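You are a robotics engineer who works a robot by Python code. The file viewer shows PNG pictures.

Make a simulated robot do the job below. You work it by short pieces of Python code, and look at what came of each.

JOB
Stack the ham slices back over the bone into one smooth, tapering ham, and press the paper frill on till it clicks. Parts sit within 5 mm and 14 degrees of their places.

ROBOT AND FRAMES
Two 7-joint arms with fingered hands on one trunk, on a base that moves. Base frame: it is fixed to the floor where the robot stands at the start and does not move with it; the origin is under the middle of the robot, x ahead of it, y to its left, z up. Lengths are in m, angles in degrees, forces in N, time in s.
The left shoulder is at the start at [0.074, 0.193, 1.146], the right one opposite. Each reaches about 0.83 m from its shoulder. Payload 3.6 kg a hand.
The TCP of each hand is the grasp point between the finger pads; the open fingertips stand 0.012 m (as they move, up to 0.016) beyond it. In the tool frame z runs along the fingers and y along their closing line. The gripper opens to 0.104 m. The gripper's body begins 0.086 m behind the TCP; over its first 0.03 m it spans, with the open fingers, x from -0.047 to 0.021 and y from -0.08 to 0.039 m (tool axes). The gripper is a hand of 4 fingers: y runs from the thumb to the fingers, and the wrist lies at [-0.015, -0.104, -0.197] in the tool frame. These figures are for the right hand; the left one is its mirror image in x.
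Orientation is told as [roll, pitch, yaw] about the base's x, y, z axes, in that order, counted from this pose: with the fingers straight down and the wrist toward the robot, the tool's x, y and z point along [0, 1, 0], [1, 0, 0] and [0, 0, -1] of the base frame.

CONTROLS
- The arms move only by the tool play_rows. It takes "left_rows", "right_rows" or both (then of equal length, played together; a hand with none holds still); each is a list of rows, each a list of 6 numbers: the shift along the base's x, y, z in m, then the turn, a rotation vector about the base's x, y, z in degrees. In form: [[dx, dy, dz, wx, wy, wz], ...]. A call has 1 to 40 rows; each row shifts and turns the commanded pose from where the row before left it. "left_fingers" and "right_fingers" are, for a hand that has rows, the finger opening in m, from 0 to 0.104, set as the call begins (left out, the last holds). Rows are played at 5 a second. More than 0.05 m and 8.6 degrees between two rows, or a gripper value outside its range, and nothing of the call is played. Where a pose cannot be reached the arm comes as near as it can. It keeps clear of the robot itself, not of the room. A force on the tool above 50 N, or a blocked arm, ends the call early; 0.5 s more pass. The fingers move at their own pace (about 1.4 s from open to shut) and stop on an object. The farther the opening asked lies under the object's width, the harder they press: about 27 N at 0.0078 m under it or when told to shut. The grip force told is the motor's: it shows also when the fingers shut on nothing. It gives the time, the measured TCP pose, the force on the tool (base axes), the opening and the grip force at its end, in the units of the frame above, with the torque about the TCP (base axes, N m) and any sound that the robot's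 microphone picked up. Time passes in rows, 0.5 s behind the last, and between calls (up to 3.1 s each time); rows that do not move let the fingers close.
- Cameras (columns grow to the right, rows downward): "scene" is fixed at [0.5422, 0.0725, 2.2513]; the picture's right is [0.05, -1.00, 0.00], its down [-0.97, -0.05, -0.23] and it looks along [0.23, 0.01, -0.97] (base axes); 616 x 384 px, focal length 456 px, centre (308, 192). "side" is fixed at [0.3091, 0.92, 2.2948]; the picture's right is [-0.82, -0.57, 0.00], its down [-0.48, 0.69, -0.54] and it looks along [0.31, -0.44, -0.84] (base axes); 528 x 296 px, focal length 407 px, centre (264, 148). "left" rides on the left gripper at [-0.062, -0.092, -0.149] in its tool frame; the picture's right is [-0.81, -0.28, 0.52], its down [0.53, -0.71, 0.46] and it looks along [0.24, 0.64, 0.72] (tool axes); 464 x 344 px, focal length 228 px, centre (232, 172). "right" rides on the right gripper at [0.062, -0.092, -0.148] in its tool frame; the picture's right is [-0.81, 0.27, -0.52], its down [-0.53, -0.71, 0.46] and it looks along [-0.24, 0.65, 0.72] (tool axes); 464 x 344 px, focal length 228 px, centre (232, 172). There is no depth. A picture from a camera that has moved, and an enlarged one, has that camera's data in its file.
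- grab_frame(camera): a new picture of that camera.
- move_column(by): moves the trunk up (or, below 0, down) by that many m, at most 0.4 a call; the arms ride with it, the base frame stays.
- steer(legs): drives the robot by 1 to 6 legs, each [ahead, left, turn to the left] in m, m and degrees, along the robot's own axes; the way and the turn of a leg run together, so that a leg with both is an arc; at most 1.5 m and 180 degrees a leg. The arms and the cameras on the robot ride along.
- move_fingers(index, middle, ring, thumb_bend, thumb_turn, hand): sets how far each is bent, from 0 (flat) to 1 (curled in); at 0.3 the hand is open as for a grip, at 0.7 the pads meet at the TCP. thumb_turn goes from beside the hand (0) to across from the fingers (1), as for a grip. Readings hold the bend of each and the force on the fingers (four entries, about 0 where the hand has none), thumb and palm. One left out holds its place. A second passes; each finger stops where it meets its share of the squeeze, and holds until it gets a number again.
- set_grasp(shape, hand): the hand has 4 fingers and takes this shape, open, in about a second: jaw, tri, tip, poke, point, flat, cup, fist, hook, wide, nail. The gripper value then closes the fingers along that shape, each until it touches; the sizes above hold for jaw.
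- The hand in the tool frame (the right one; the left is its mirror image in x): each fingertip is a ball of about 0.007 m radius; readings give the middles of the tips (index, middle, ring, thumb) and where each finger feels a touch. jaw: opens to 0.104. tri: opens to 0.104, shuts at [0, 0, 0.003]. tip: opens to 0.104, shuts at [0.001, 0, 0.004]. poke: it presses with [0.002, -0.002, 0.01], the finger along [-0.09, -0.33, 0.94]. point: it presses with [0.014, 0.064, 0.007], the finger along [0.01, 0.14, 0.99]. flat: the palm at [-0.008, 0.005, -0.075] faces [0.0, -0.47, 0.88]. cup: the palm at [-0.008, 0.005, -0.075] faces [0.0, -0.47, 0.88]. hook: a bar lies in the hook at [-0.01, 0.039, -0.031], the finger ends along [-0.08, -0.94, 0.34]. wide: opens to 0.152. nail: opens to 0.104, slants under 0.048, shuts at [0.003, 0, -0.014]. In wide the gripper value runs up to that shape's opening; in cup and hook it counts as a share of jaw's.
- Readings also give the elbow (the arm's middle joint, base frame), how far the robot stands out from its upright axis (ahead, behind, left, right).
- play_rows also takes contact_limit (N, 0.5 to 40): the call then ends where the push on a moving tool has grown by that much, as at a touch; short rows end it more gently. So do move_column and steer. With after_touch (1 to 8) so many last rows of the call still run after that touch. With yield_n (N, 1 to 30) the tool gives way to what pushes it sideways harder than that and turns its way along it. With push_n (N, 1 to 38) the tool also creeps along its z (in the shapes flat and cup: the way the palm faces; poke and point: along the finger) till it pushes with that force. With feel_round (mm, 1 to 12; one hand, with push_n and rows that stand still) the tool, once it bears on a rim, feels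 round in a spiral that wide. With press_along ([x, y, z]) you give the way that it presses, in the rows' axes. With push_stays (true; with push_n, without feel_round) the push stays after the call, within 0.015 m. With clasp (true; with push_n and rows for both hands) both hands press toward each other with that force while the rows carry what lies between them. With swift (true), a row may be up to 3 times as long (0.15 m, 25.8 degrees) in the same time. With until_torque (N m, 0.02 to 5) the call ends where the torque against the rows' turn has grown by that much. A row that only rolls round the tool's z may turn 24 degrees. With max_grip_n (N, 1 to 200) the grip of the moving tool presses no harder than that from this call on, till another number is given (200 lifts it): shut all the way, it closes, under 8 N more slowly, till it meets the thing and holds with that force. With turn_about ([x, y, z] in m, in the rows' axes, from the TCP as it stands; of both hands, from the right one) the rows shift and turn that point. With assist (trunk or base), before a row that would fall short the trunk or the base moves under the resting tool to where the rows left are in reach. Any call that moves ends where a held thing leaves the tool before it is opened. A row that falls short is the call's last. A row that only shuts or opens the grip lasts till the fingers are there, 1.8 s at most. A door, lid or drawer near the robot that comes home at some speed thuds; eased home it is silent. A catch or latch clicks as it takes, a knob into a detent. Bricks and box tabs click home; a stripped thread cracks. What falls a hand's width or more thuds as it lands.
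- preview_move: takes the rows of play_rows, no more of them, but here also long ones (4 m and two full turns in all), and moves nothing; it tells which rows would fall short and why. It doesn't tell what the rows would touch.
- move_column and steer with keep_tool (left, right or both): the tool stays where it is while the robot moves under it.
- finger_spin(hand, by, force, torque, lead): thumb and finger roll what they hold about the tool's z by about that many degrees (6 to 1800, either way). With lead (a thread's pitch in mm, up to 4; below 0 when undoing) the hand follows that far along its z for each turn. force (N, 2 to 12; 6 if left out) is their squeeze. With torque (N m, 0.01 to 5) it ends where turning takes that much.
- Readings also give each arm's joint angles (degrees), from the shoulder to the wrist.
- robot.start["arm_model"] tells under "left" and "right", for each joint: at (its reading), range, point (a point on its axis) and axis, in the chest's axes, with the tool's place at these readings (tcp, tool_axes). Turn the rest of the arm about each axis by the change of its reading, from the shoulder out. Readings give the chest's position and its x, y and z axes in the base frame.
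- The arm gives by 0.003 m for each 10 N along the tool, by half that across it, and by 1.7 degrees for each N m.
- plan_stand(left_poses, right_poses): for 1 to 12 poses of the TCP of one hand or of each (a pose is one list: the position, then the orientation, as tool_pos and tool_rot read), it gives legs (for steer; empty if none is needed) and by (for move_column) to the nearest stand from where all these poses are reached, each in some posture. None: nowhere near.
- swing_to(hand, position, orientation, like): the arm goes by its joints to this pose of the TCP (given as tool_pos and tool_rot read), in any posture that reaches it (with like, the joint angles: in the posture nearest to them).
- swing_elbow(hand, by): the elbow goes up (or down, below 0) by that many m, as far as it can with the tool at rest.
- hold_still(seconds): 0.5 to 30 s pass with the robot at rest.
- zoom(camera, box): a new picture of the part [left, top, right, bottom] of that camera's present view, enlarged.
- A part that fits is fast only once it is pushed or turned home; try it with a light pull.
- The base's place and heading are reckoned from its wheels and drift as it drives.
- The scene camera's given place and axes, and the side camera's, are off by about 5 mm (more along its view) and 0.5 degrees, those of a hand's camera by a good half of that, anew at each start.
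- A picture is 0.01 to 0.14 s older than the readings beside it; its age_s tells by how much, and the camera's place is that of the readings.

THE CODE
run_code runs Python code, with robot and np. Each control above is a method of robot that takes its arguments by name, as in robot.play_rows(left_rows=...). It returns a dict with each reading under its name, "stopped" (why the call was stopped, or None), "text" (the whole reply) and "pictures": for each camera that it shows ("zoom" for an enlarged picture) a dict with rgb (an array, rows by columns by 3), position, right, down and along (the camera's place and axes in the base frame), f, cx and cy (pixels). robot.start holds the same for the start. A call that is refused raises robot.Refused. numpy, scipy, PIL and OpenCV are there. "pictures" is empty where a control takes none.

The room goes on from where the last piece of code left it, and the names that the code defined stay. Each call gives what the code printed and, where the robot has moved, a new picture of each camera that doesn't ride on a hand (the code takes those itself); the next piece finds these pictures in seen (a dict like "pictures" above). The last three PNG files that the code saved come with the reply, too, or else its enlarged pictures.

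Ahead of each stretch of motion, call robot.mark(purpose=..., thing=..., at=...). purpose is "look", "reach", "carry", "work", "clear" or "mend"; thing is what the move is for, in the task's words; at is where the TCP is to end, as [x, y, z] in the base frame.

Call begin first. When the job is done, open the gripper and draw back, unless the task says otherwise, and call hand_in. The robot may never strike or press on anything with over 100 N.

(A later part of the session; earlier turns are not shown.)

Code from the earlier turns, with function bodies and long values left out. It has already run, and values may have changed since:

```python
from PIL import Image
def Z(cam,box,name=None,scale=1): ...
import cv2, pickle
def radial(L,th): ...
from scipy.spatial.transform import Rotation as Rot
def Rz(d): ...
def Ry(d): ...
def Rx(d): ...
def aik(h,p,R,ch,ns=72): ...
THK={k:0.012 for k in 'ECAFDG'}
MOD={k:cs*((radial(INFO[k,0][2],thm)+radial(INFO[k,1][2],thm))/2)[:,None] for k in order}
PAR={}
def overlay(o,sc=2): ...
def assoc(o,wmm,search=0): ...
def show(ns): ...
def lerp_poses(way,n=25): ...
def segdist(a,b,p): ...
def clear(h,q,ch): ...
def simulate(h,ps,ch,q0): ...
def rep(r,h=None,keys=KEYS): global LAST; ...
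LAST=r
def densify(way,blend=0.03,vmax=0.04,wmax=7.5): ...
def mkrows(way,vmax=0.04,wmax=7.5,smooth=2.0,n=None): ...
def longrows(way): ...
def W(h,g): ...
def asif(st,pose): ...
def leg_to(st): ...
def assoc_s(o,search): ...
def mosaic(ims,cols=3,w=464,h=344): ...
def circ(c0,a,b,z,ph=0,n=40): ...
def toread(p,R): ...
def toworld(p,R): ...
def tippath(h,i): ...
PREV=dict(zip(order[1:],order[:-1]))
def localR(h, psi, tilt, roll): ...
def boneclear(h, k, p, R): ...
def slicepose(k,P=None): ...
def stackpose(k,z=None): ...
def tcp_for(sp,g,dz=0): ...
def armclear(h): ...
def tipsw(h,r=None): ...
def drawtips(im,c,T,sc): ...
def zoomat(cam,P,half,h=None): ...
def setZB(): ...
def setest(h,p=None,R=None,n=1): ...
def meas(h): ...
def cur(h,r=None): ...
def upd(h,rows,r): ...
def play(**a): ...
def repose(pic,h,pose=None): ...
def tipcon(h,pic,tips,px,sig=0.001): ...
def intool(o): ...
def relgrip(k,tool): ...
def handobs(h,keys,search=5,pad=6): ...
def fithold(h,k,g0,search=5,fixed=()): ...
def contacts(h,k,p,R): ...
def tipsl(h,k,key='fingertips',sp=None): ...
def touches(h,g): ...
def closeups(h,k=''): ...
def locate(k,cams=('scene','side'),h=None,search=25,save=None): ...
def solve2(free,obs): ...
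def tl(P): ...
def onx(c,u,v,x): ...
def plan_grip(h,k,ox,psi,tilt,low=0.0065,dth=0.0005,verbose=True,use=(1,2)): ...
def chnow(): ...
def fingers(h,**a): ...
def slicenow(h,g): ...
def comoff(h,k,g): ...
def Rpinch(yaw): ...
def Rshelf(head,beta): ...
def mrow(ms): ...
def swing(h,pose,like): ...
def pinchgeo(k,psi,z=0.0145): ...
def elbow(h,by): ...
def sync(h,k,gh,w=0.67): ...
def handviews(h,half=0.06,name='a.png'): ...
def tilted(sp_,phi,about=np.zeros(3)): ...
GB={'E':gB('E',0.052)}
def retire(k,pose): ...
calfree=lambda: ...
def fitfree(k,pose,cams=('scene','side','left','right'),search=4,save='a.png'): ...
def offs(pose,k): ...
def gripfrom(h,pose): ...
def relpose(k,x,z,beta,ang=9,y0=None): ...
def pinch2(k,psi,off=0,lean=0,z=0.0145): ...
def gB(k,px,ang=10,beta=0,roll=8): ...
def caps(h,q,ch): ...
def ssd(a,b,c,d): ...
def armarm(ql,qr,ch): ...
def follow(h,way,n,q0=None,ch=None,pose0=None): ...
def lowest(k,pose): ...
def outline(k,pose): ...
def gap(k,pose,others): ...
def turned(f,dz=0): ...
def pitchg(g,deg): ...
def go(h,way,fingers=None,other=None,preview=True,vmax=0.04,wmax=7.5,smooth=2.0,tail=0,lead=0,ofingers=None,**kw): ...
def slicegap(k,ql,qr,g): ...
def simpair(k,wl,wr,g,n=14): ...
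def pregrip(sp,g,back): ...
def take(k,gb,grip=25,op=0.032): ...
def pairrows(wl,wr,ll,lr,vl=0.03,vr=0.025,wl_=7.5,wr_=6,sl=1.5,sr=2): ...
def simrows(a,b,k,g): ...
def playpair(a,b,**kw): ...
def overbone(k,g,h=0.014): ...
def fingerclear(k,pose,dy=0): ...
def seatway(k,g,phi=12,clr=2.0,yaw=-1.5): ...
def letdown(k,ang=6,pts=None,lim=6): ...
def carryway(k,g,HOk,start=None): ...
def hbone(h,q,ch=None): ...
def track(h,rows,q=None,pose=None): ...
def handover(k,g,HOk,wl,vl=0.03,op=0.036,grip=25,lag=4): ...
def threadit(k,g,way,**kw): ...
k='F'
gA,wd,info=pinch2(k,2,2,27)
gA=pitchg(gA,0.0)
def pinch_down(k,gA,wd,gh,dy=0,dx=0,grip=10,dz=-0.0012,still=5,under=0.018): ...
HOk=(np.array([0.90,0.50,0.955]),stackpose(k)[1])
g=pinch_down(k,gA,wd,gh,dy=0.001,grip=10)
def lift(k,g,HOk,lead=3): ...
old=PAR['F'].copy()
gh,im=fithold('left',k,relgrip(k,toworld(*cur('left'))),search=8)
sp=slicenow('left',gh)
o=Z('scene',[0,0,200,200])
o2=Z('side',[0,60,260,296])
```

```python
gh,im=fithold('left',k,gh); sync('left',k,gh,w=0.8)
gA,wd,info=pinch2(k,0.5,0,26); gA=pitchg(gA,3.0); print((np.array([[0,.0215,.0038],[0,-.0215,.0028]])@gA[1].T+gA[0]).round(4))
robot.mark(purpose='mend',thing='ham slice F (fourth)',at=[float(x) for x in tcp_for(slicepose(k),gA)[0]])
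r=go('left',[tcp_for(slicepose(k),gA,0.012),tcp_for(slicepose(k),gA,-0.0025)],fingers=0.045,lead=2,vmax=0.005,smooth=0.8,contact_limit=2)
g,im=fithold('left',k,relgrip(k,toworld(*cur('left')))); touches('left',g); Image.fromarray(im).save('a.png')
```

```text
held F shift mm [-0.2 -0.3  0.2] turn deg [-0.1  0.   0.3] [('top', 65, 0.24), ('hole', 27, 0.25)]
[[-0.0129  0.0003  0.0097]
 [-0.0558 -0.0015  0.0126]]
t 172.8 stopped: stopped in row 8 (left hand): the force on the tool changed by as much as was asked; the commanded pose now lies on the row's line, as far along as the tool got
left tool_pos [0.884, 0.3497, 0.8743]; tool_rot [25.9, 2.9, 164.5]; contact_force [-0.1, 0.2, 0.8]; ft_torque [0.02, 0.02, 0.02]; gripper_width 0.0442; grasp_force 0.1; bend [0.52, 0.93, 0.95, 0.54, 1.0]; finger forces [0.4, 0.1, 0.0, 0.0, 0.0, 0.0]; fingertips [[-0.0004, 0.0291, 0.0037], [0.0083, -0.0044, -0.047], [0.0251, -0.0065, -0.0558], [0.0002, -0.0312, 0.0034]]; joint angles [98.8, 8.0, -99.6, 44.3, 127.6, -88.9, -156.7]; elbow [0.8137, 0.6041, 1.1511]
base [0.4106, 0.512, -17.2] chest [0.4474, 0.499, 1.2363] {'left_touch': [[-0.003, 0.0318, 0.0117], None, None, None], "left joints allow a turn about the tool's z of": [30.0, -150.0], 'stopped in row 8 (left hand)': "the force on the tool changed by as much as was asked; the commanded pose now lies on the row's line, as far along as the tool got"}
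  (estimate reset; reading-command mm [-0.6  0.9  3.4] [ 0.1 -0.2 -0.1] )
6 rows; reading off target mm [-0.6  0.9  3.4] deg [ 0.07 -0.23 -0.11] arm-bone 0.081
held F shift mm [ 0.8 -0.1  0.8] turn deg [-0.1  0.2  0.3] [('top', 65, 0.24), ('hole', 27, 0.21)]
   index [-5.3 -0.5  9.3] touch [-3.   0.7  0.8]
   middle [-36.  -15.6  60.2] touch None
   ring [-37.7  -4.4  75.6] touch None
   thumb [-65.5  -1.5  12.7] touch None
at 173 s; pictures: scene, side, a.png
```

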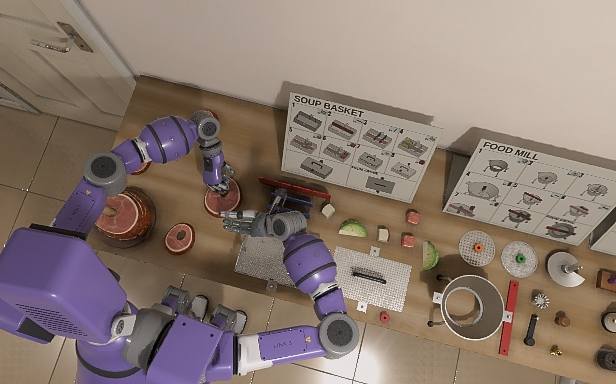

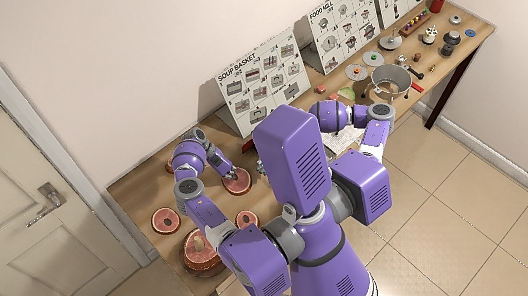

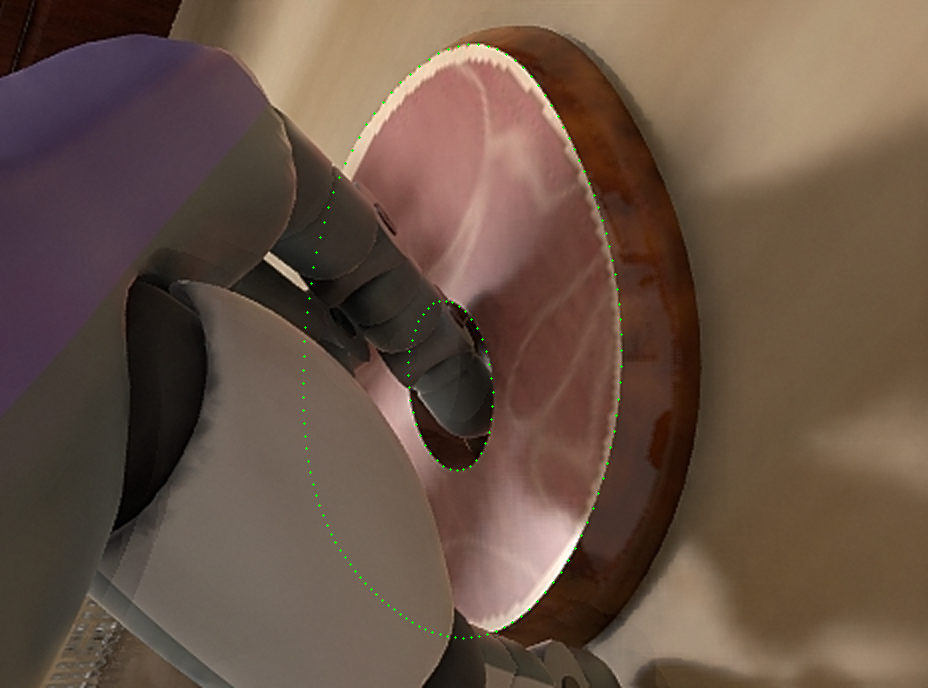

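```python
p,R=cur('left'); ti=p+R@np.array([0,0.022,0.004]); Rn=R@Rx(-1.0); pn=ti-Rn@np.array([0,0.022,0.004])
rows=mkrows([(p,R),(pn,Rn)],n=2,smooth=0.5)
r=play(left_rows=rows+[[0]*6]*9,left_fingers=0.012,max_grip_n=9.5)
g,im=fithold('left',k,g); touches('left',g); Image.fromarray(im).save('a.png')
```

```text
t 175.0 stopped: None
left tool_pos [0.886, 0.3501, 0.8741]; tool_rot [26.3, 2.1, 164.1]; contact_force [0.1, -0.1, 1.3]; ft_torque [0.0, -0.05, 0.03]; gripper_width 0.0266; grasp_force 9.7; bend [0.59, 1.0, 1.0, 0.6, 1.0]; finger forces [9.1, 0.1, 0.0, 0.0, 8.3, 0.0]; fingertips [[-0.0005, 0.0213, 0.0033], [0.008, -0.0034, -0.0591], [0.025, -0.0038, -0.0658], [-0.0001, -0.0195, 0.0027]]; joint angles [98.4, 6.9, -99.4, 41.9, 127.8, -90.4, -158.0]; elbow [0.8132, 0.5944, 1.1477]
base [0.4106, 0.512, -17.2] chest [0.4474, 0.499, 1.2363] {'left_mean force': [-0.32, 0.13, 1.36], 'left_touch': [[0.0005, 0.0165, 0.0046], None, None, [-0.0001, -0.0138, 0.0049]], 'right_mean force': [0.1, 0.01, 0.05], "left joints allow a turn about the tool's z of": [30.0, -150.0]}
held F shift mm [ 0.3  0.1 -0.2] turn deg [-0.2  0.7  0.1] [('top', 61, 0.21), ('hole', 22, 0.19)]
   index [-13.4  -1.   10. ] touch [-18.3   0.3   9.4]
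   middle [-35.6 -21.4  70.6] touch None
   ring [-35.8  -9.1  84.1] touch None
   thumb [-54.2  -1.8  12.1] touch [-48.6  -0.7   9.9]
at 175 s; pictures: scene, side, a.png
```

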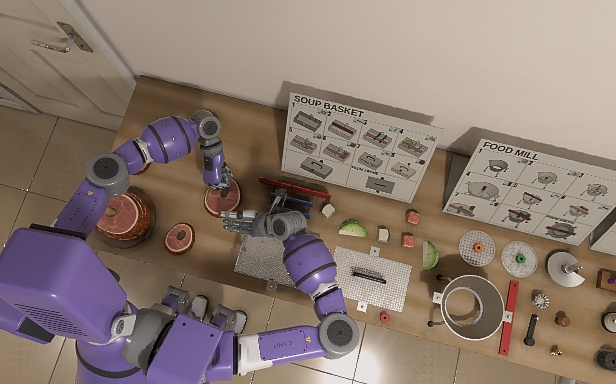

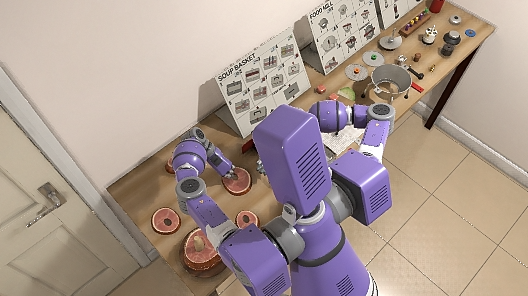

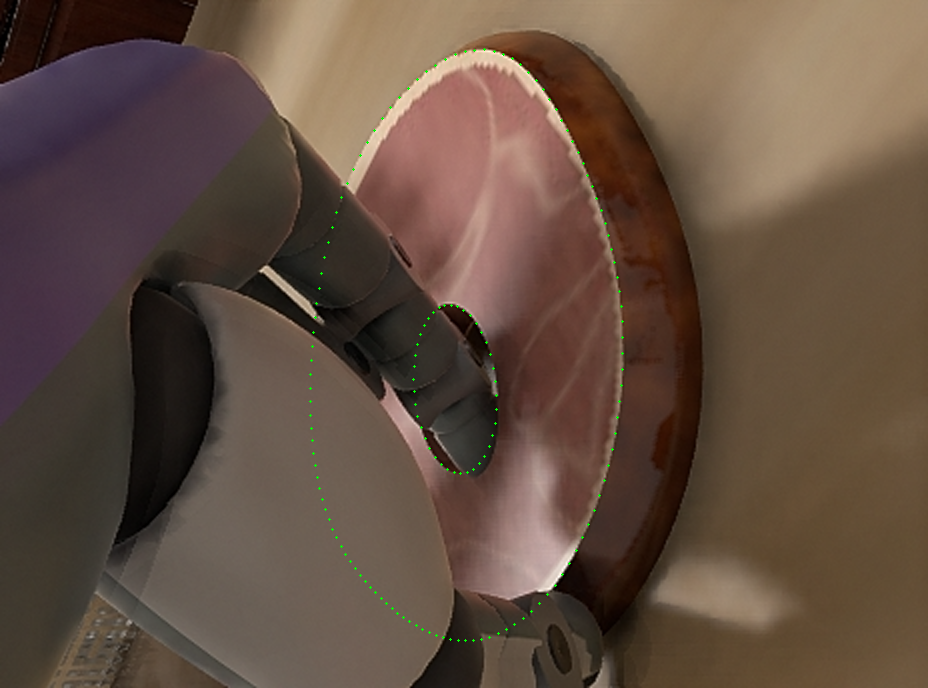

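```python
robot.mark(purpose='carry',thing='ham slice F (fourth)',at=[float(x) for x in tcp_for(HOk,g)[0]])
r=play(left_rows=[[0,0,z,0,0,0] for z in(.001,.002,.003,.004,.004)])
gh2,im=fithold('left',k,g,search=8); touches('left',gh2); print(lowest(k,slicenow('left',gh2))); Image.fromarray(im).save('b.png')
```

```text
t 176.4 stopped: None
left tool_pos [0.8852, 0.3503, 0.8875]; tool_rot [26.2, 2.2, 164.0]; contact_force [0.1, 0.0, -0.8]; ft_torque [-0.01, -0.07, -0.03]; gripper_width 0.0265; grasp_force 9.1; bend [0.59, 1.0, 1.0, 0.6, 1.0]; finger forces [8.6, 0.1, 0.1, 0.0, 7.7, 0.1]; fingertips [[-0.0008, 0.0204, 0.0043], [0.008, -0.0034, -0.0591], [0.025, -0.0038, -0.0658], [0.0016, -0.0201, 0.0032]]; joint angles [99.7, 8.1, -98.6, 44.6, 127.8, -90.7, -156.1]; elbow [0.8166, 0.6018, 1.1538]
base [0.4106, 0.512, -17.2] chest [0.4476, 0.4989, 1.2363] {'left_touch': [[0.0006, 0.016, 0.0032], None, None, [-0.0002, -0.0149, 0.0051]], "left joints allow a turn about the tool's z of": [30.0, -160.0]}
held F shift mm [ 0.  -0.5 -1.2] turn deg [ 0.4  1.1 -1.8] [('top', 60, 0.22), ('hole', 21, 0.3)]
   index [-14.6  -0.8   9.9] touch [-19.   -0.2  11.6]
   middle [-36.4 -21.6  71.2] touch None
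   ring [-37.2  -9.3  84.6] touch None
   thumb [-55.1  -1.2  12.6] touch [-49.9  -1.8  10. ]
(np.float64(11.6), array([ 0.081, -0.013]))
at 176 s; pictures: scene, side, b.png
```

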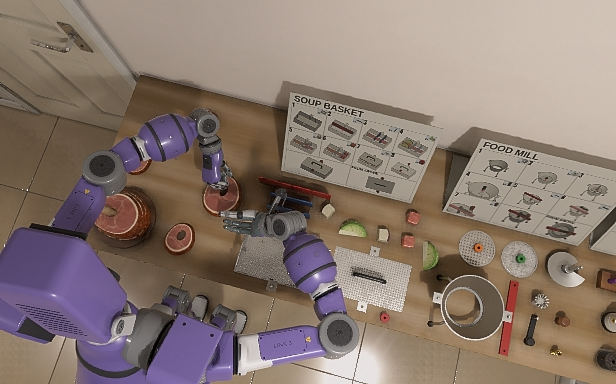

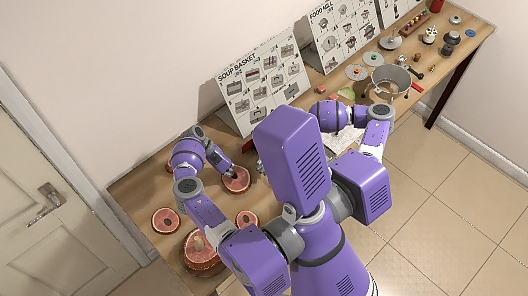

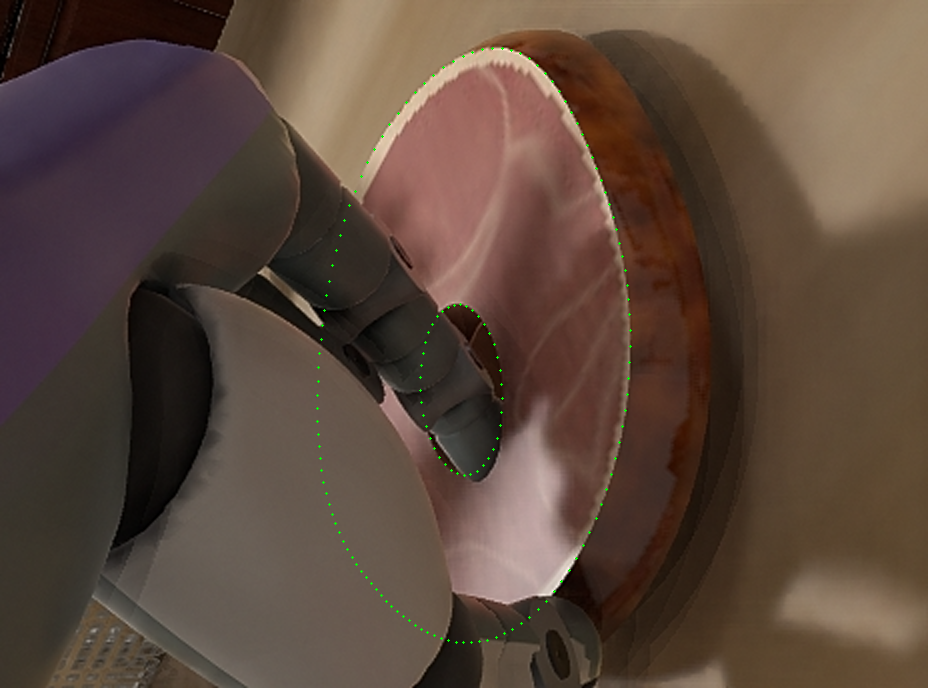

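```python
HOk=(np.array([0.915,0.485,0.95]),stackpose(k)[1]); sp=slicenow('left',gh2); ch=chnow()
wl=[tcp_for((np.array([0.87,0.39,0.895]),Rz(-180)),gh2),tcp_for((np.array([0.90,0.45,0.925]),Rz(-135)),gh2),tcp_for(HOk,gh2)]
pg=pregrip(HOk,GB[k],0.075); gp=tcp_for(HOk,GB[k])
wr=[(np.array([0.82,0.31,0.975]),Rshelf(84,2)),(pg[0]+[-0.012,-0.012,0],pg[1]),pg,gp]
a,b=pairrows(wl,wr,0,7,vl=0.022,vr=0.024,wl_=6.5,sl=2.5,sr=1.5)
for (ql,ml,pl,Rl),(qr,mr,pr_,Rr_) in zip(track('left',a),track('right',b)): print(ql.round(),round(ml),qr.round(),round(mr),armarm(ql,qr,ch)[0],hbone('left',ql),slicegap(k,ql,qr,gh2),(pr_-pl).round(3))
```

```text
[ 100.   10.  -99.   47.  129.  -89. -154.] 18 [ 86.  65. -78. 115. -61.  58. -68.] 29 0.088 (0.073, 'upper') ((0.102, 'fing'), 0.249, np.float64(0.873)) [-0.132 -0.034  0.111]
[ 101.   13.  -99.   51.  130.  -87. -151.] 21 [ 86.  65. -78. 115. -61.  58. -68.] 29 0.093 (0.073, 'upper') ((0.101, 'fing'), 0.244, np.float64(0.877)) [-0.136 -0.043  0.107]
[ 101.   19.  -98.   57.  130.  -83. -146.] 26 [ 86.  65. -78. 115. -61.  58. -68.] 29 0.104 (0.073, 'upper') ((0.099, 'fing'), 0.237, np.float64(0.885)) [-0.143 -0.058  0.1  ]
[ 102.   24.  -99.   63.  131.  -79. -141.] 31 [ 86.  65. -78. 115. -61.  58. -68.] 29 0.114 (0.079, 'upper') ((0.099, 'fing'), 0.231, np.float64(0.892)) [-0.149 -0.073  0.094]
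[ 103.   28.  -99.   68.  132.  -74. -136.] 32 [ 86.  65. -78. 115. -61.  58. -68.] 29 0.123 (0.088, 'upper') ((0.1, 'fing'), 0.226, np.float64(0.898)) [-0.154 -0.087  0.088]
[ 103.   33.  -99.   74.  132.  -70. -131.] 32 [ 86.  65. -78. 115. -61.  58. -68.] 29 0.13 (0.097, 'upper') ((0.101, 'fing'), 0.223, np.float64(0.902)) [-0.157 -0.099  0.084]
[ 104.   37.  -99.   79.  131.  -65. -125.] 33 [ 86.  65. -78. 115. -61.  58. -68.] 29 0.136 (0.103, 'fore') ((0.103, 'fing'), 0.22, np.float64(0.906)) [-0.159 -0.111  0.08 ]
[ 104.   41.  -98.   84.  129.  -60. -119.] 35 [ 86.  64. -78. 113. -61.  58. -69.] 31 0.138 (0.104, 'fore') ((0.1, 'fing'), 0.216, np.float64(0.91)) [-0.155 -0.123  0.073]
[ 105.   45. -100.   89.  128.  -55. -114.] 36 [ 85.  61. -78. 108. -60.  59. -71.] 36 0.134 (0.108, 'fore') ((0.091, 'fing'), 0.213, np.float64(0.915)) [-0.139 -0.138  0.061]
[ 107.   49. -103.   93.  127.  -50. -108.] 37 [ 85.  58. -78. 102. -58.  60. -74.] 42 0.133 (0.11, 'fore') ((0.084, 'fing'), 0.209, np.float64(0.919)) [-0.121 -0.153  0.049]
[ 109.   52. -105.   97.  125.  -45. -101.] 39 [ 85.  54. -78.  96. -57.  61. -77.] 48 0.131 (0.105, 'cam') ((0.076, 'fing'), 0.205, np.float64(0.923)) [-0.103 -0.164  0.038]
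[ 112.   55. -107.  102.  121.  -40.  -94.] 40 [ 84.  50. -76.  93. -58.  61. -78.] 51 0.123 (0.088, 'cam') ((0.063, 'fing'), 0.201, np.float64(0.928)) [-0.085 -0.165  0.028]
[ 114.   57. -110.  106.  116.  -35.  -84.] 37 [ 83.  46. -75.  89. -60.  60. -79.] 55 0.112 (0.072, 'cam') ((0.048, 'fing'), 0.198, np.float64(0.932)) [-0.066 -0.161  0.018]
[ 117.   59. -114.  110.  109.  -31.  -72.] 33 [ 84.  43. -76.  85. -59.  59. -81.] 56 0.104 (0.058, 'cam') ((0.036, 'fing'), 0.195, np.float64(0.937)) [-0.047 -0.158  0.009]
[ 121.   61. -117.  113.  100.  -28.  -58.] 30 [ 84.  39. -77.  81. -59.  58. -83.] 57 0.097 (0.046, 'cam') ((0.024, 'fing'), 0.192, np.float64(0.942)) [-0.029 -0.153 -0.   ]
[ 121.   63. -117.  117.   88.  -28.  -43.] 27 [ 86.  36. -79.  79. -59.  57. -83.] 58 0.086 (0.037, 'cam') ((0.011, 'fing'), 0.189, np.float64(0.946)) [-0.016 -0.144 -0.006]
[ 120.   64. -115.  119.   80.  -30.  -34.] 25 [ 85.  34. -79.  79. -61.  55. -80.] 57 0.069 (0.033, 'cam') ((-0.007, 'fing'), 0.187, np.float64(0.949)) [-0.011 -0.127 -0.008]
[ 121.   64. -115.  119.   78.  -30.  -31.] 25 [ 85.  31. -79.  80. -63.  54. -77.] 54 0.05 (0.032, 'cam') ((-0.026, 'fing'), 0.186, np.float64(0.95)) [-0.009 -0.108 -0.009]
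[ 121.   64. -115.  119.   78.  -30.  -31.] 25 [ 86.  29. -81.  80. -63.  51. -75.] 52 0.03 (0.032, 'cam') ((-0.035, 'fing'), 0.186, np.float64(0.95)) [-0.007 -0.088 -0.009]
[ 121.   64. -115.  119.   78.  -30.  -31.] 25 [ 87.  29. -82.  80. -64.  51. -74.] 52 0.023 (0.032, 'cam') ((-0.036, 'fing'), 0.186, np.float64(0.95)) [-0.007 -0.081 -0.009]
at 176 s; pictures: none, as the robot has not moved
```

```python
def handover(k,g,a,b,op=0.036,grip=25):
    r=playpair(a,b,right_fingers=op)
    if r is None or r['stopped']: return None
    ga,im=fithold('left',k,g,search=6); touches('left',ga)
    sp=slicenow('left',ga); t=toworld(*cur('right')); gb0=(sp[1].T@(t[0]-sp[0]),sp[1].T@t[1]); gb,im2=fithold('right',k,gb0)
    Image.fromarray(np.hstack([cv2.resize(i,(900,670)) for i in(im,im2)])).save('b.png')
    e=GB[k][0]-gb[0]; er=np.degrees(Rot.from_matrix(GB[k][1]@gb[1].T).as_rotvec()); print('to correct mm',(e*1000).round(1),er.round(1))
    if np.linalg.norm(e)>0.009 or np.linalg.norm(er)>16: print('TOO FAR OFF'); return None
    p,R=cur('right'); Rs=R@gb[1].T; rows=mkrows([(p,R),(p+Rs@e,Rs@GB[k][1])],smooth=0.5,n=2)
    r=play(right_rows=rows+[[0]*6]*6,right_fingers=0.0,max_grip_n=grip)
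    g2,im=fithold('right',k,GB[k],search=6); touches('right',g2); Image.fromarray(im).save('a.png'); return g2
HOk=(np.array([0.93,0.475,0.95]),Rz(-106))
wl=[tcp_for((np.array([0.875,0.385,0.895]),Rz(-180)),gh2),tcp_for((np.array([0.91,0.435,0.925]),Rz(-138)),gh2),tcp_for(HOk,gh2)]
pg=pregrip(HOk,GB[k],0.075); gp=tcp_for(HOk,GB[k])
wr=[(np.array([0.82,0.305,0.975]),Rshelf(82,2)),(pg[0]+[-0.012,-0.012,0],pg[1]),pg,gp]
a,b=pairrows(wl,wr,0,8,vl=0.022,vr=0.024,wl_=6.5,sl=2.5,sr=1.5)
for (ql,ml,pl,Rl),(qr,mr,pr_,Rr_) in list(zip(track('left',a),track('right',b)))[10:]: print(round(ml),round(mr),armarm(ql,qr,ch)[0],hbone('left',ql),slicegap(k,ql,qr,gh2),(pr_-pl).round(3))
robot.mark(purpose='carry',thing='ham slice F (fourth)',at=[float(x) for x in wl[-1][0]])
gR=handover(k,gh2,a,b)
```

```text
39 41 0.142 (0.114, 'fore') ((0.09, 'fing'), 0.22, np.float64(0.926)) [-0.135 -0.159  0.042]
40 46 0.14 (0.1, 'cam') ((0.083, 'fing'), 0.216, np.float64(0.931)) [-0.116 -0.17   0.03 ]
37 50 0.132 (0.084, 'cam') ((0.071, 'fing'), 0.213, np.float64(0.936)) [-0.097 -0.172  0.019]
34 53 0.124 (0.071, 'cam') ((0.058, 'fing'), 0.209, np.float64(0.941)) [-0.078 -0.172  0.01 ]
31 57 0.117 (0.06, 'cam') ((0.047, 'fing'), 0.206, np.float64(0.946)) [-0.058 -0.17  -0.   ]
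29 60 0.109 (0.055, 'cam') ((0.035, 'fing'), 0.204, np.float64(0.949)) [-0.04  -0.164 -0.007]
28 61 0.094 (0.053, 'cam') ((0.018, 'fing'), 0.203, np.float64(0.95)) [-0.026 -0.15  -0.009]
28 58 0.072 (0.053, 'cam') ((-0.004, 'fing'), 0.203, np.float64(0.95)) [-0.021 -0.129 -0.009]
28 56 0.05 (0.053, 'cam') ((-0.026, 'fing'), 0.203, np.float64(0.95)) [-0.017 -0.107 -0.009]
28 53 0.03 (0.053, 'cam') ((-0.035, 'fing'), 0.203, np.float64(0.95)) [-0.014 -0.087 -0.009]
28 53 0.023 (0.053, 'cam') ((-0.036, 'fing'), 0.203, np.float64(0.95)) [-0.013 -0.08  -0.009]
t 181.1 stopped: None
left tool_pos [0.9391, 0.5157, 0.9628]; tool_rot [25.6, 0.7, -102.4]; contact_force [0.7, -0.5, -1.0]; ft_torque [0.06, 0.02, -0.03]; gripper_width 0.0265; grasp_force 9.4; bend [0.6, 1.0, 1.0, 0.61, 1.0]; finger forces [8.5, 0.0, 0.0, 0.1, 7.4, 0.1]; fingertips [[-0.0016, 0.0193, 0.0031], [0.008, -0.0024, -0.059], [0.025, -0.0038, -0.0658], [-0.0004, -0.0194, 0.0032]]; joint angles [122.0, 60.7, -116.9, 112.9, 92.2, -28.1, -46.2]; elbow [0.7645, 0.8733, 1.2454]
right tool_pos [0.9264, 0.4367, 0.9541]; tool_rot [86.9, 84.2, -12.4]; contact_force [-0.3, 1.4, 1.1]; ft_torque [0.0, 0.02, 0.02]; gripper_width 0.0345; grasp_force 0.1; bend [0.56, 0.56, 0.56, 0.57, 1.0]; finger forces [0.0, 0.0, 0.0, 0.1, 0.0, 0.1]; fingertips [[0.0066, 0.0243, 0.0038], [-0.0109, 0.0249, 0.004], [-0.0273, 0.0263, 0.0006], [0.0003, -0.0258, 0.0029]]; joint angles [86.8, 29.3, -81.6, 80.5, -65.1, 48.1, -70.7]; elbow [0.6195, 0.1098, 1.1081]
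base [0.4106, 0.512, -17.2] chest [0.4476, 0.4988, 1.2359] {'left_touch': [[-0.0008, 0.0162, 0.0035], None, None, [-0.0007, -0.0151, 0.0059]], "left joints allow a turn about the tool's z of": [200.0, 0.0], "right joints allow a turn about the tool's z of": [60.0, -60.0]}
arm-bone 0.111
held F shift mm [-0.3 -0.4 -0.1] turn deg [-0.7 -1.1  0.8] [('top', 60, 0.2), ('hole', 17, 0.31)]
   index [-15.1  -1.6  11.1] touch [-18.2  -0.8  11.2]
   middle [-34.  -21.5  71.6] touch None
   ring [-35.4  -9.4  85.3] touch None
   thumb [-53.8  -2.   12.8] touch [-49.6  -0.9  10.1]
held F shift mm [-0.4 -0.4  1.2] turn deg [-0.1  0.2 -0.8] [('top', 55, 0.34), ('hole', 13, 0.18)]
to correct mm [-0.7 -0.6  1.5] [-0.8 -0.9 -0. ]
t 183.0 stopped: None
right tool_pos [0.9253, 0.4379, 0.9561]; tool_rot [80.8, 84.6, -18.6]; contact_force [-0.4, 0.3, 0.9]; ft_torque [0.02, 0.0, -0.01]; gripper_width 0.005; grasp_force 25.0; bend [0.67, 0.69, 0.7, 0.68, 1.0]; finger forces [15.5, 6.5, 3.3, 0.0, 25.8, 0.0]; fingertips [[0.0093, 0.0115, 0.0045], [-0.01, 0.0092, 0.0041], [-0.0281, 0.0056, 0.0], [0.0027, -0.0109, 0.0028]]; joint angles [87.5, 29.2, -82.0, 80.9, -65.5, 48.3, -69.4]; elbow [0.619, 0.1111, 1.1118]
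base [0.4106, 0.512, -17.2] chest [0.4477, 0.4989, 1.2359] {'left_mean force': [0.23, -0.03, -1.52], 'left_touch': [[-0.0021, 0.0162, 0.0043], None, None, [-0.0007, -0.0148, 0.0064]], 'right_mean force': [-0.3, 0.33, 0.08], 'right_touch': [[0.0083, 0.0071, 0.004], [-0.0113, 0.0036, 0.0035], [-0.0267, 0.0008, 0.0005], [0.0004, -0.0066, 0.0028]], "right joints allow a turn about the tool's z of": [60.0, -60.0]}
held F shift mm [ 0.2  0.8 -0.2] turn deg [-3.2  0.1  1.3] [('top', 80, 0.2), ('hole', 20, 0.53)]
   index [40.1 14.7 -4.4] touch [40.7 13.1 -0.2]
   middle [42.1 -4.6 -5.2] touch [42.8 -6.7  0.1]
   ring [ 47.7 -22.7  -4.5] touch [ 47.1 -22.1   0.5]
   thumb [42.4  4.8 16.7] touch [42.6  3.2 12.1]
at 183 s; pictures: scene, side, b.png, a.png
```

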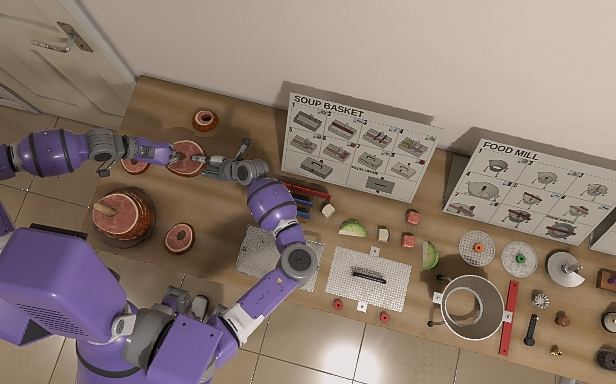

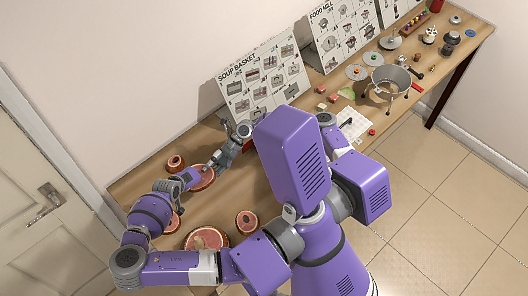

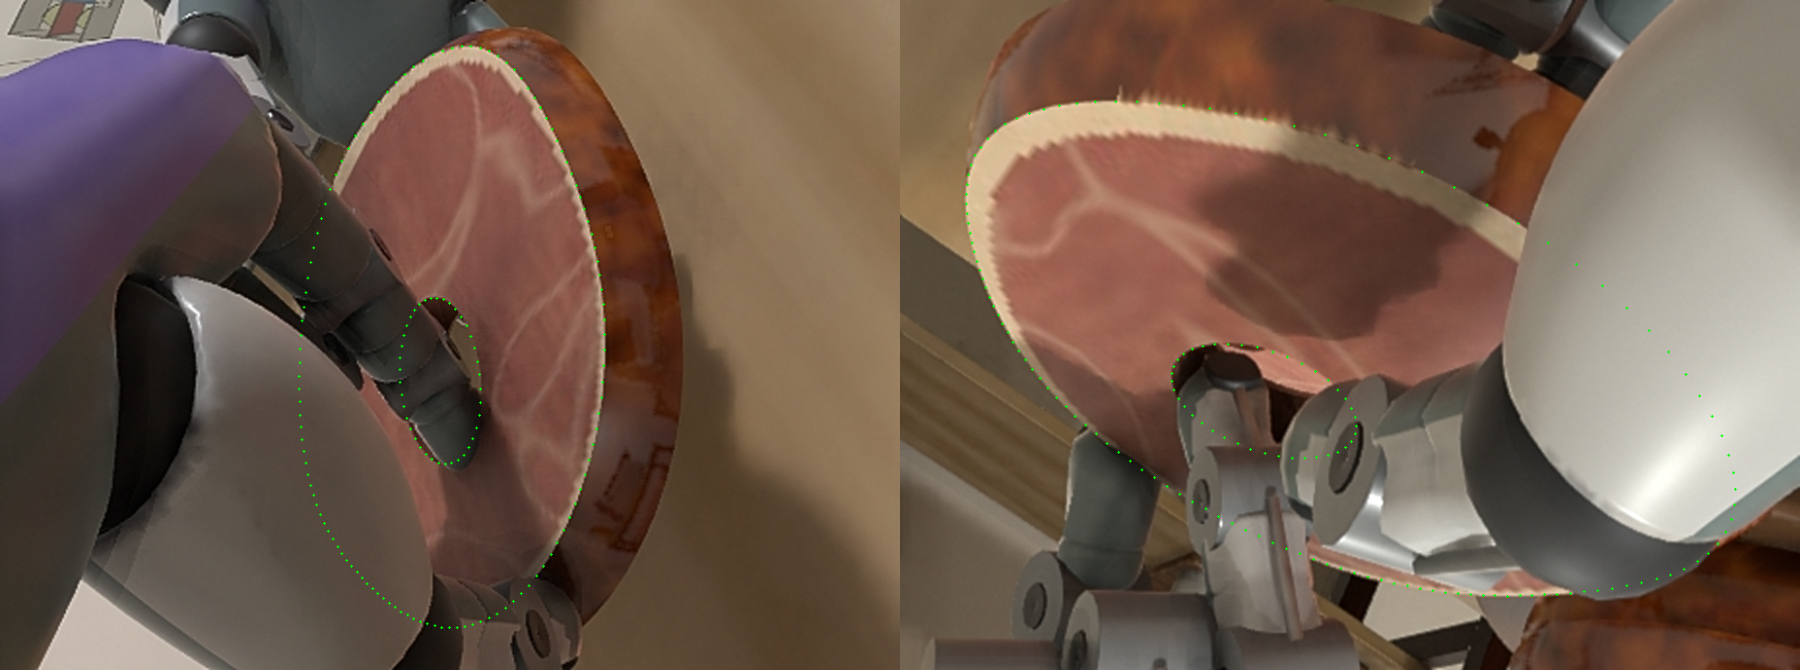

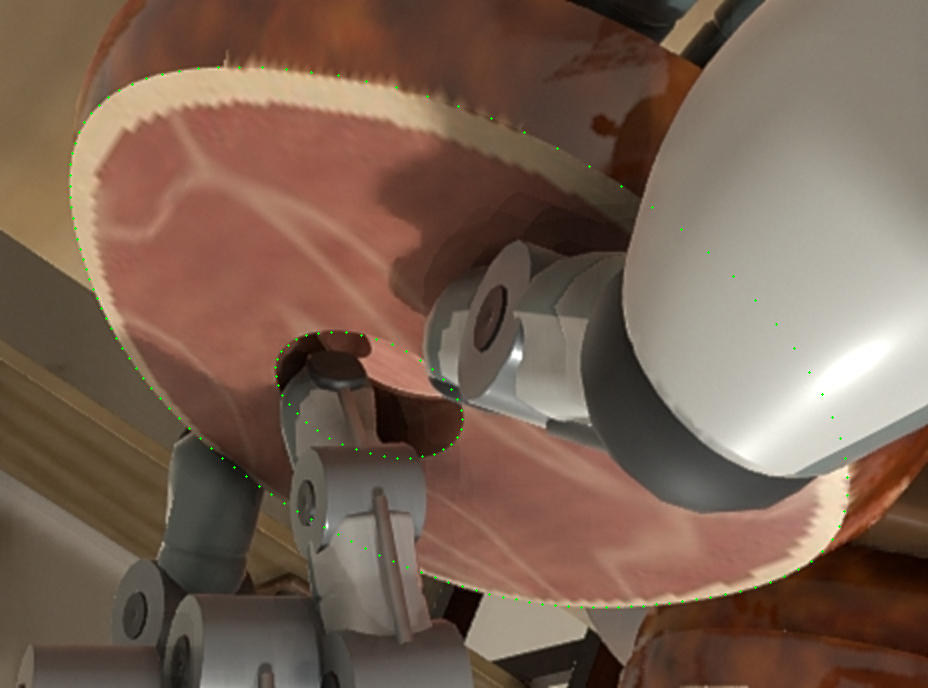

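```python
ch=chnow()
for ln in(-35,-28,-20,-10,0):
    g_=pitchg(pinch2('D',0,0,ln)[0],2.5); Q,el,mg=aik('left',*tcp_for(slicepose('D'),g_),ch,ns=36)
    print(ln,[(q.round().astype(int).tolist(),round(e[2],2),round(m),hbone('left',q)) for q,e,m in zip(Q,el,mg) if q[1]<100 and q[2]<0 and q[5]<0 and 1.08<e[2]<1.3 and m>5][::2])
p0,R0_=cur('left')
LW=(np.array([1.03,0.62,1.0]),Rpinch(-62)@Ry(0))
wl=[(p0+[-0.002,0.002,0.035],R0_),(p0+[0.055,0.04,0.045],R0_),LW]
wr=overbone(k,gR); a,b=pairrows(wl,wr,2,6); simrows(a,b,k,gR)
```

```text
-35 [([3, 69, -6, 114, 65, -29, 46], np.float64(1.11), 30, (0.035, 'cam')), ([36, 84, -50, 114, 50, -14, 72], np.float64(1.18), 30, (0.035, 'cam'))]
-28 [([6, 64, -3, 117, 54, -41, 50], np.float64(1.09), 27, (0.028, 'cam')), ([21, 80, -29, 117, 47, -27, 70], np.float64(1.16), 27, (0.028, 'cam'))]
-20 [([13, 67, -11, 121, 44, -48, 58], np.float64(1.1), 23, (0.027, 'cam')), ([48, 82, -56, 121, 38, -36, 78], np.float64(1.17), 23, (0.027, 'cam'))]
-10 [([28, 69, -27, 124, 35, -59, 65], np.float64(1.11), 20, (0.014, 'fore')), ([84, 79, -92, 124, 33, -48, 84], np.float64(1.19), 20, (0.014, 'fore'))]
0 [([46, 69, -47, 125, 30, -70, 69], np.float64(1.12), 19, (0.001, 'fore')), ([100, 73, -108, 125, 31, -60, 87], np.float64(1.19), 19, (0.002, 'fore'))]
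[ 123.   60. -119.  113.   92.  -27.  -46.] 28 [ 87.  29. -81.  81. -66.  49. -69.] 52 arms 0.022 Lbone 0.11 L-slice (-0.012, 'fing') rim-bone 0.206 z -0.084
[ 123.   60. -119.  113.   92.  -27.  -46.] 28 [ 87.  29. -81.  81. -66.  49. -69.] 52 arms 0.022 Lbone 0.11 L-slice (-0.012, 'fing') rim-bone 0.206 z -0.084
[ 123.   61. -117.  114.   93.  -29.  -46.] 30 [ 87.  29. -81.  81. -66.  49. -69.] 52 arms 0.024 Lbone 0.116 L-slice (-0.003, 'fing') rim-bone 0.206 z -0.084
[ 127.   62. -117.  114.   97.  -31.  -48.] 30 [ 87.  29. -81.  81. -66.  49. -69.] 52 arms 0.033 Lbone 0.132 L-slice (0.018, 'fing') rim-bone 0.206 z -0.084
[ 127.   63. -116.  110.  104.  -33.  -56.] 31 [ 87.  29. -81.  81. -66.  49. -69.] 52 arms 0.053 Lbone 0.147 L-slice (0.028, 'fing') rim-bone 0.206 z -0.084
[ 125.   63. -112.  105.  109.  -37.  -64.] 35 [ 87.  29. -81.  81. -66.  49. -69.] 52 arms 0.076 Lbone 0.16 L-slice (0.041, 'fing') rim-bone 0.206 z -0.084
[ 123.   63. -110.  101.  112.  -39.  -64.] 37 [ 87.  30. -81.  82. -66.  49. -68.] 53 arms 0.092 Lbone 0.169 L-slice (0.048, 'fing') rim-bone 0.205 z -0.079
[ 125.   63. -113.   99.  113.  -39.  -60.] 34 [ 89.  31. -81.  85. -67.  49. -65.] 54 arms 0.098 Lbone 0.175 L-slice (0.046, 'fing') rim-bone 0.201 z -0.062
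[ 127.   63. -115.   97.  114.  -39.  -54.] 32 [ 91.  32. -81.  88. -67.  49. -62.] 55 arms 0.104 Lbone 0.18 L-slice (0.048, 'fing') rim-bone 0.197 z -0.039
[ 129.   62. -118.   95.  116.  -39.  -49.] 29 [ 94.  33. -81.  91. -67.  50. -58.] 53 arms 0.114 Lbone 0.186 L-slice (0.054, 'fing') rim-bone 0.191 z -0.017
[ 130.   62. -120.   93.  117.  -39.  -44.] 27 [ 96.  34. -82.  95. -68.  49. -55.] 49 arms 0.126 Lbone 0.191 L-slice (0.065, 'fing') rim-bone 0.178 z -0.001
[ 131.   61. -122.   90.  119.  -40.  -39.] 25 [ 97.  34. -84.  99. -70.  46. -51.] 45 arms 0.14 Lbone 0.196 L-slice (0.079, 'fing') rim-bone 0.157 z 0.006
[ 132.   61. -124.   88.  121.  -40.  -35.] 23 [ 99.  34. -86. 103. -73.  42. -47.] 41 arms 0.155 Lbone 0.201 L-slice (0.095, 'fing') rim-bone 0.134 z 0.011
[ 131.   61. -123.   87.  121.  -41.  -34.] 24 [101.  33. -89. 107. -76.  39. -42.] 37 arms 0.146 Lbone 0.202 L-slice (0.101, 'cam') rim-bone 0.11 z 0.017
[ 131.   61. -123.   87.  121.  -41.  -34.] 24 [103.  32. -91. 111. -80.  36. -36.] 33 arms 0.136 Lbone 0.202 L-slice (0.093, 'cam') rim-bone 0.085 z 0.021
[ 131.   61. -123.   87.  121.  -41.  -34.] 24 [105.  31. -94. 115. -86.  34. -29.] 29 arms 0.131 Lbone 0.202 L-slice (0.091, 'cam') rim-bone 0.062 z 0.023
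[ 131.   61. -123.   87.  121.  -41.  -34.] 24 [104.  30. -94. 118. -93.  33. -20.] 26 arms 0.13 Lbone 0.202 L-slice (0.093, 'cam') rim-bone 0.038 z 0.022
[ 131.   61. -123.   87.  121.  -41.  -34.] 24 [ 104.   28.  -95.  121. -101.   33.  -11.] 23 arms 0.132 Lbone 0.202 L-slice (0.098, 'cam') rim-bone 0.014 z 0.021
[ 131.   61. -123.   87.  121.  -41.  -34.] 24 [ 102.   26.  -94.  124. -109.   35.   -3.] 20 arms 0.138 Lbone 0.202 L-slice (0.105, 'cam') rim-bone 0.009 z 0.02
[ 131.   61. -123.   87.  121.  -41.  -34.] 24 [ 100.   23.  -93.  126. -116.   38.    4.] 18 arms 0.145 Lbone 0.202 L-slice (0.113, 'cam') rim-bone 0.032 z 0.019
[ 131.   61. -123.   87.  121.  -41.  -34.] 24 [  99.   21.  -93.  127. -120.   40.    8.] 17 arms 0.152 Lbone 0.202 L-slice (0.121, 'cam') rim-bone 0.048 z 0.016
[ 131.   61. -123.   87.  121.  -41.  -34.] 24 [  99.   20.  -94.  127. -122.   39.   10.] 17 arms 0.154 Lbone 0.202 L-slice (0.123, 'cam') rim-bone 0.051 z 0.014
at 183 s; pictures: none, as the robot has not moved
```

```python
LW=(np.array([1.03,0.61,1.0]),Rpinch(-62)@Ry(-5)); wl[-1]=LW
a,b=pairrows(wl,wr,2,6)
robot.mark(purpose='carry',thing='ham slice F (fourth)',at=[float(x) for x in wr[-1][0]])
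r=playpair(a,b,left_fingers=0.042)
if r:
    g2,im=fithold('right',k,gR,search=8); pf=fitfree(k,slicenow('right',g2)); print(offs(pf,k))
    gR=gripfrom('right',pf); way,h=seatway(k,gR,clr=4.0,yaw=0); print(h,[fingerclear(k,w) for w in way])
```

```text
t 188.9 stopped: None
left tool_pos [1.0301, 0.6098, 1.0015]; tool_rot [-4.7, 0.1, -61.9]; contact_force [-0.4, 0.3, 0.1]; ft_torque [0.01, -0.01, 0.01]; gripper_width 0.0412; grasp_force 0.1; bend [0.53, 0.93, 0.95, 0.54, 1.0]; finger forces [0.0, 0.1, 0.0, 0.1, 0.0, 0.0]; fingertips [[-0.0002, 0.0278, 0.0037], [0.0081, -0.0045, -0.0473], [0.0247, -0.0072, -0.056], [-0.0005, -0.0293, 0.003]]; joint angles [124.2, 59.2, -113.9, 82.1, 122.7, -46.9, -34.5]; elbow [0.7667, 0.8671, 1.2541]
right tool_pos [0.7485, 0.6238, 1.0508]; tool_rot [87.3, 81.0, -9.4]; contact_force [0.0, 0.3, -0.9]; ft_torque [-0.05, 0.02, 0.03]; gripper_width 0.0042; grasp_force 25.4; bend [0.67, 0.69, 0.7, 0.68, 1.0]; finger forces [14.2, 8.4, 2.6, 0.1, 24.7, 0.0]; fingertips [[0.0054, 0.0111, 0.0039], [-0.0122, 0.009, 0.0038], [-0.0278, 0.0063, 0.0001], [-0.0002, -0.0117, 0.0034]]; joint angles [97.5, 20.5, -92.5, 126.7, -121.2, 40.8, 8.2]; elbow [0.6615, 0.1463, 1.1483]
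base [0.4106, 0.512, -17.2] chest [0.4474, 0.4989, 1.2366] {'right_touch': [[0.0056, 0.0069, 0.0039], [-0.0105, 0.0035, 0.0033], [-0.0258, 0.001, 0.0005], [-0.0006, -0.0063, 0.003]], "left joints allow a turn about the tool's z of": [60.0, -190.0], "right joints allow a turn about the tool's z of": [270.0, -30.0]}
arm-bone 0.197
held F shift mm [ 0.2 -2.2 -1.9] turn deg [-1.3 -2.   0.1] [('top', 92, 0.24), ('hole', 35, 0.28)]
free F shift [-0.6 -1.1  0.2] [0.3 0.3 0.2] [('scene', 'top', 110, 0.21), ('scene', 'hole', 37, 0.18), ('side', 'top', 94, 0.17), ('side', 'hole', 40, 0.14), ('right', 'top', 91, 0.15), ('right', 'hole', 33, 0.31)]
('off bone mm', array([  1.6,  -2.6, 103.9]), 'rot', array([-1. , -1.7,  0.3]))
0.03 [np.float64(53.1), np.float64(22.6), np.float64(8.9), np.float64(4.3)]
at 189 s; pictures: scene, side, a.png
```

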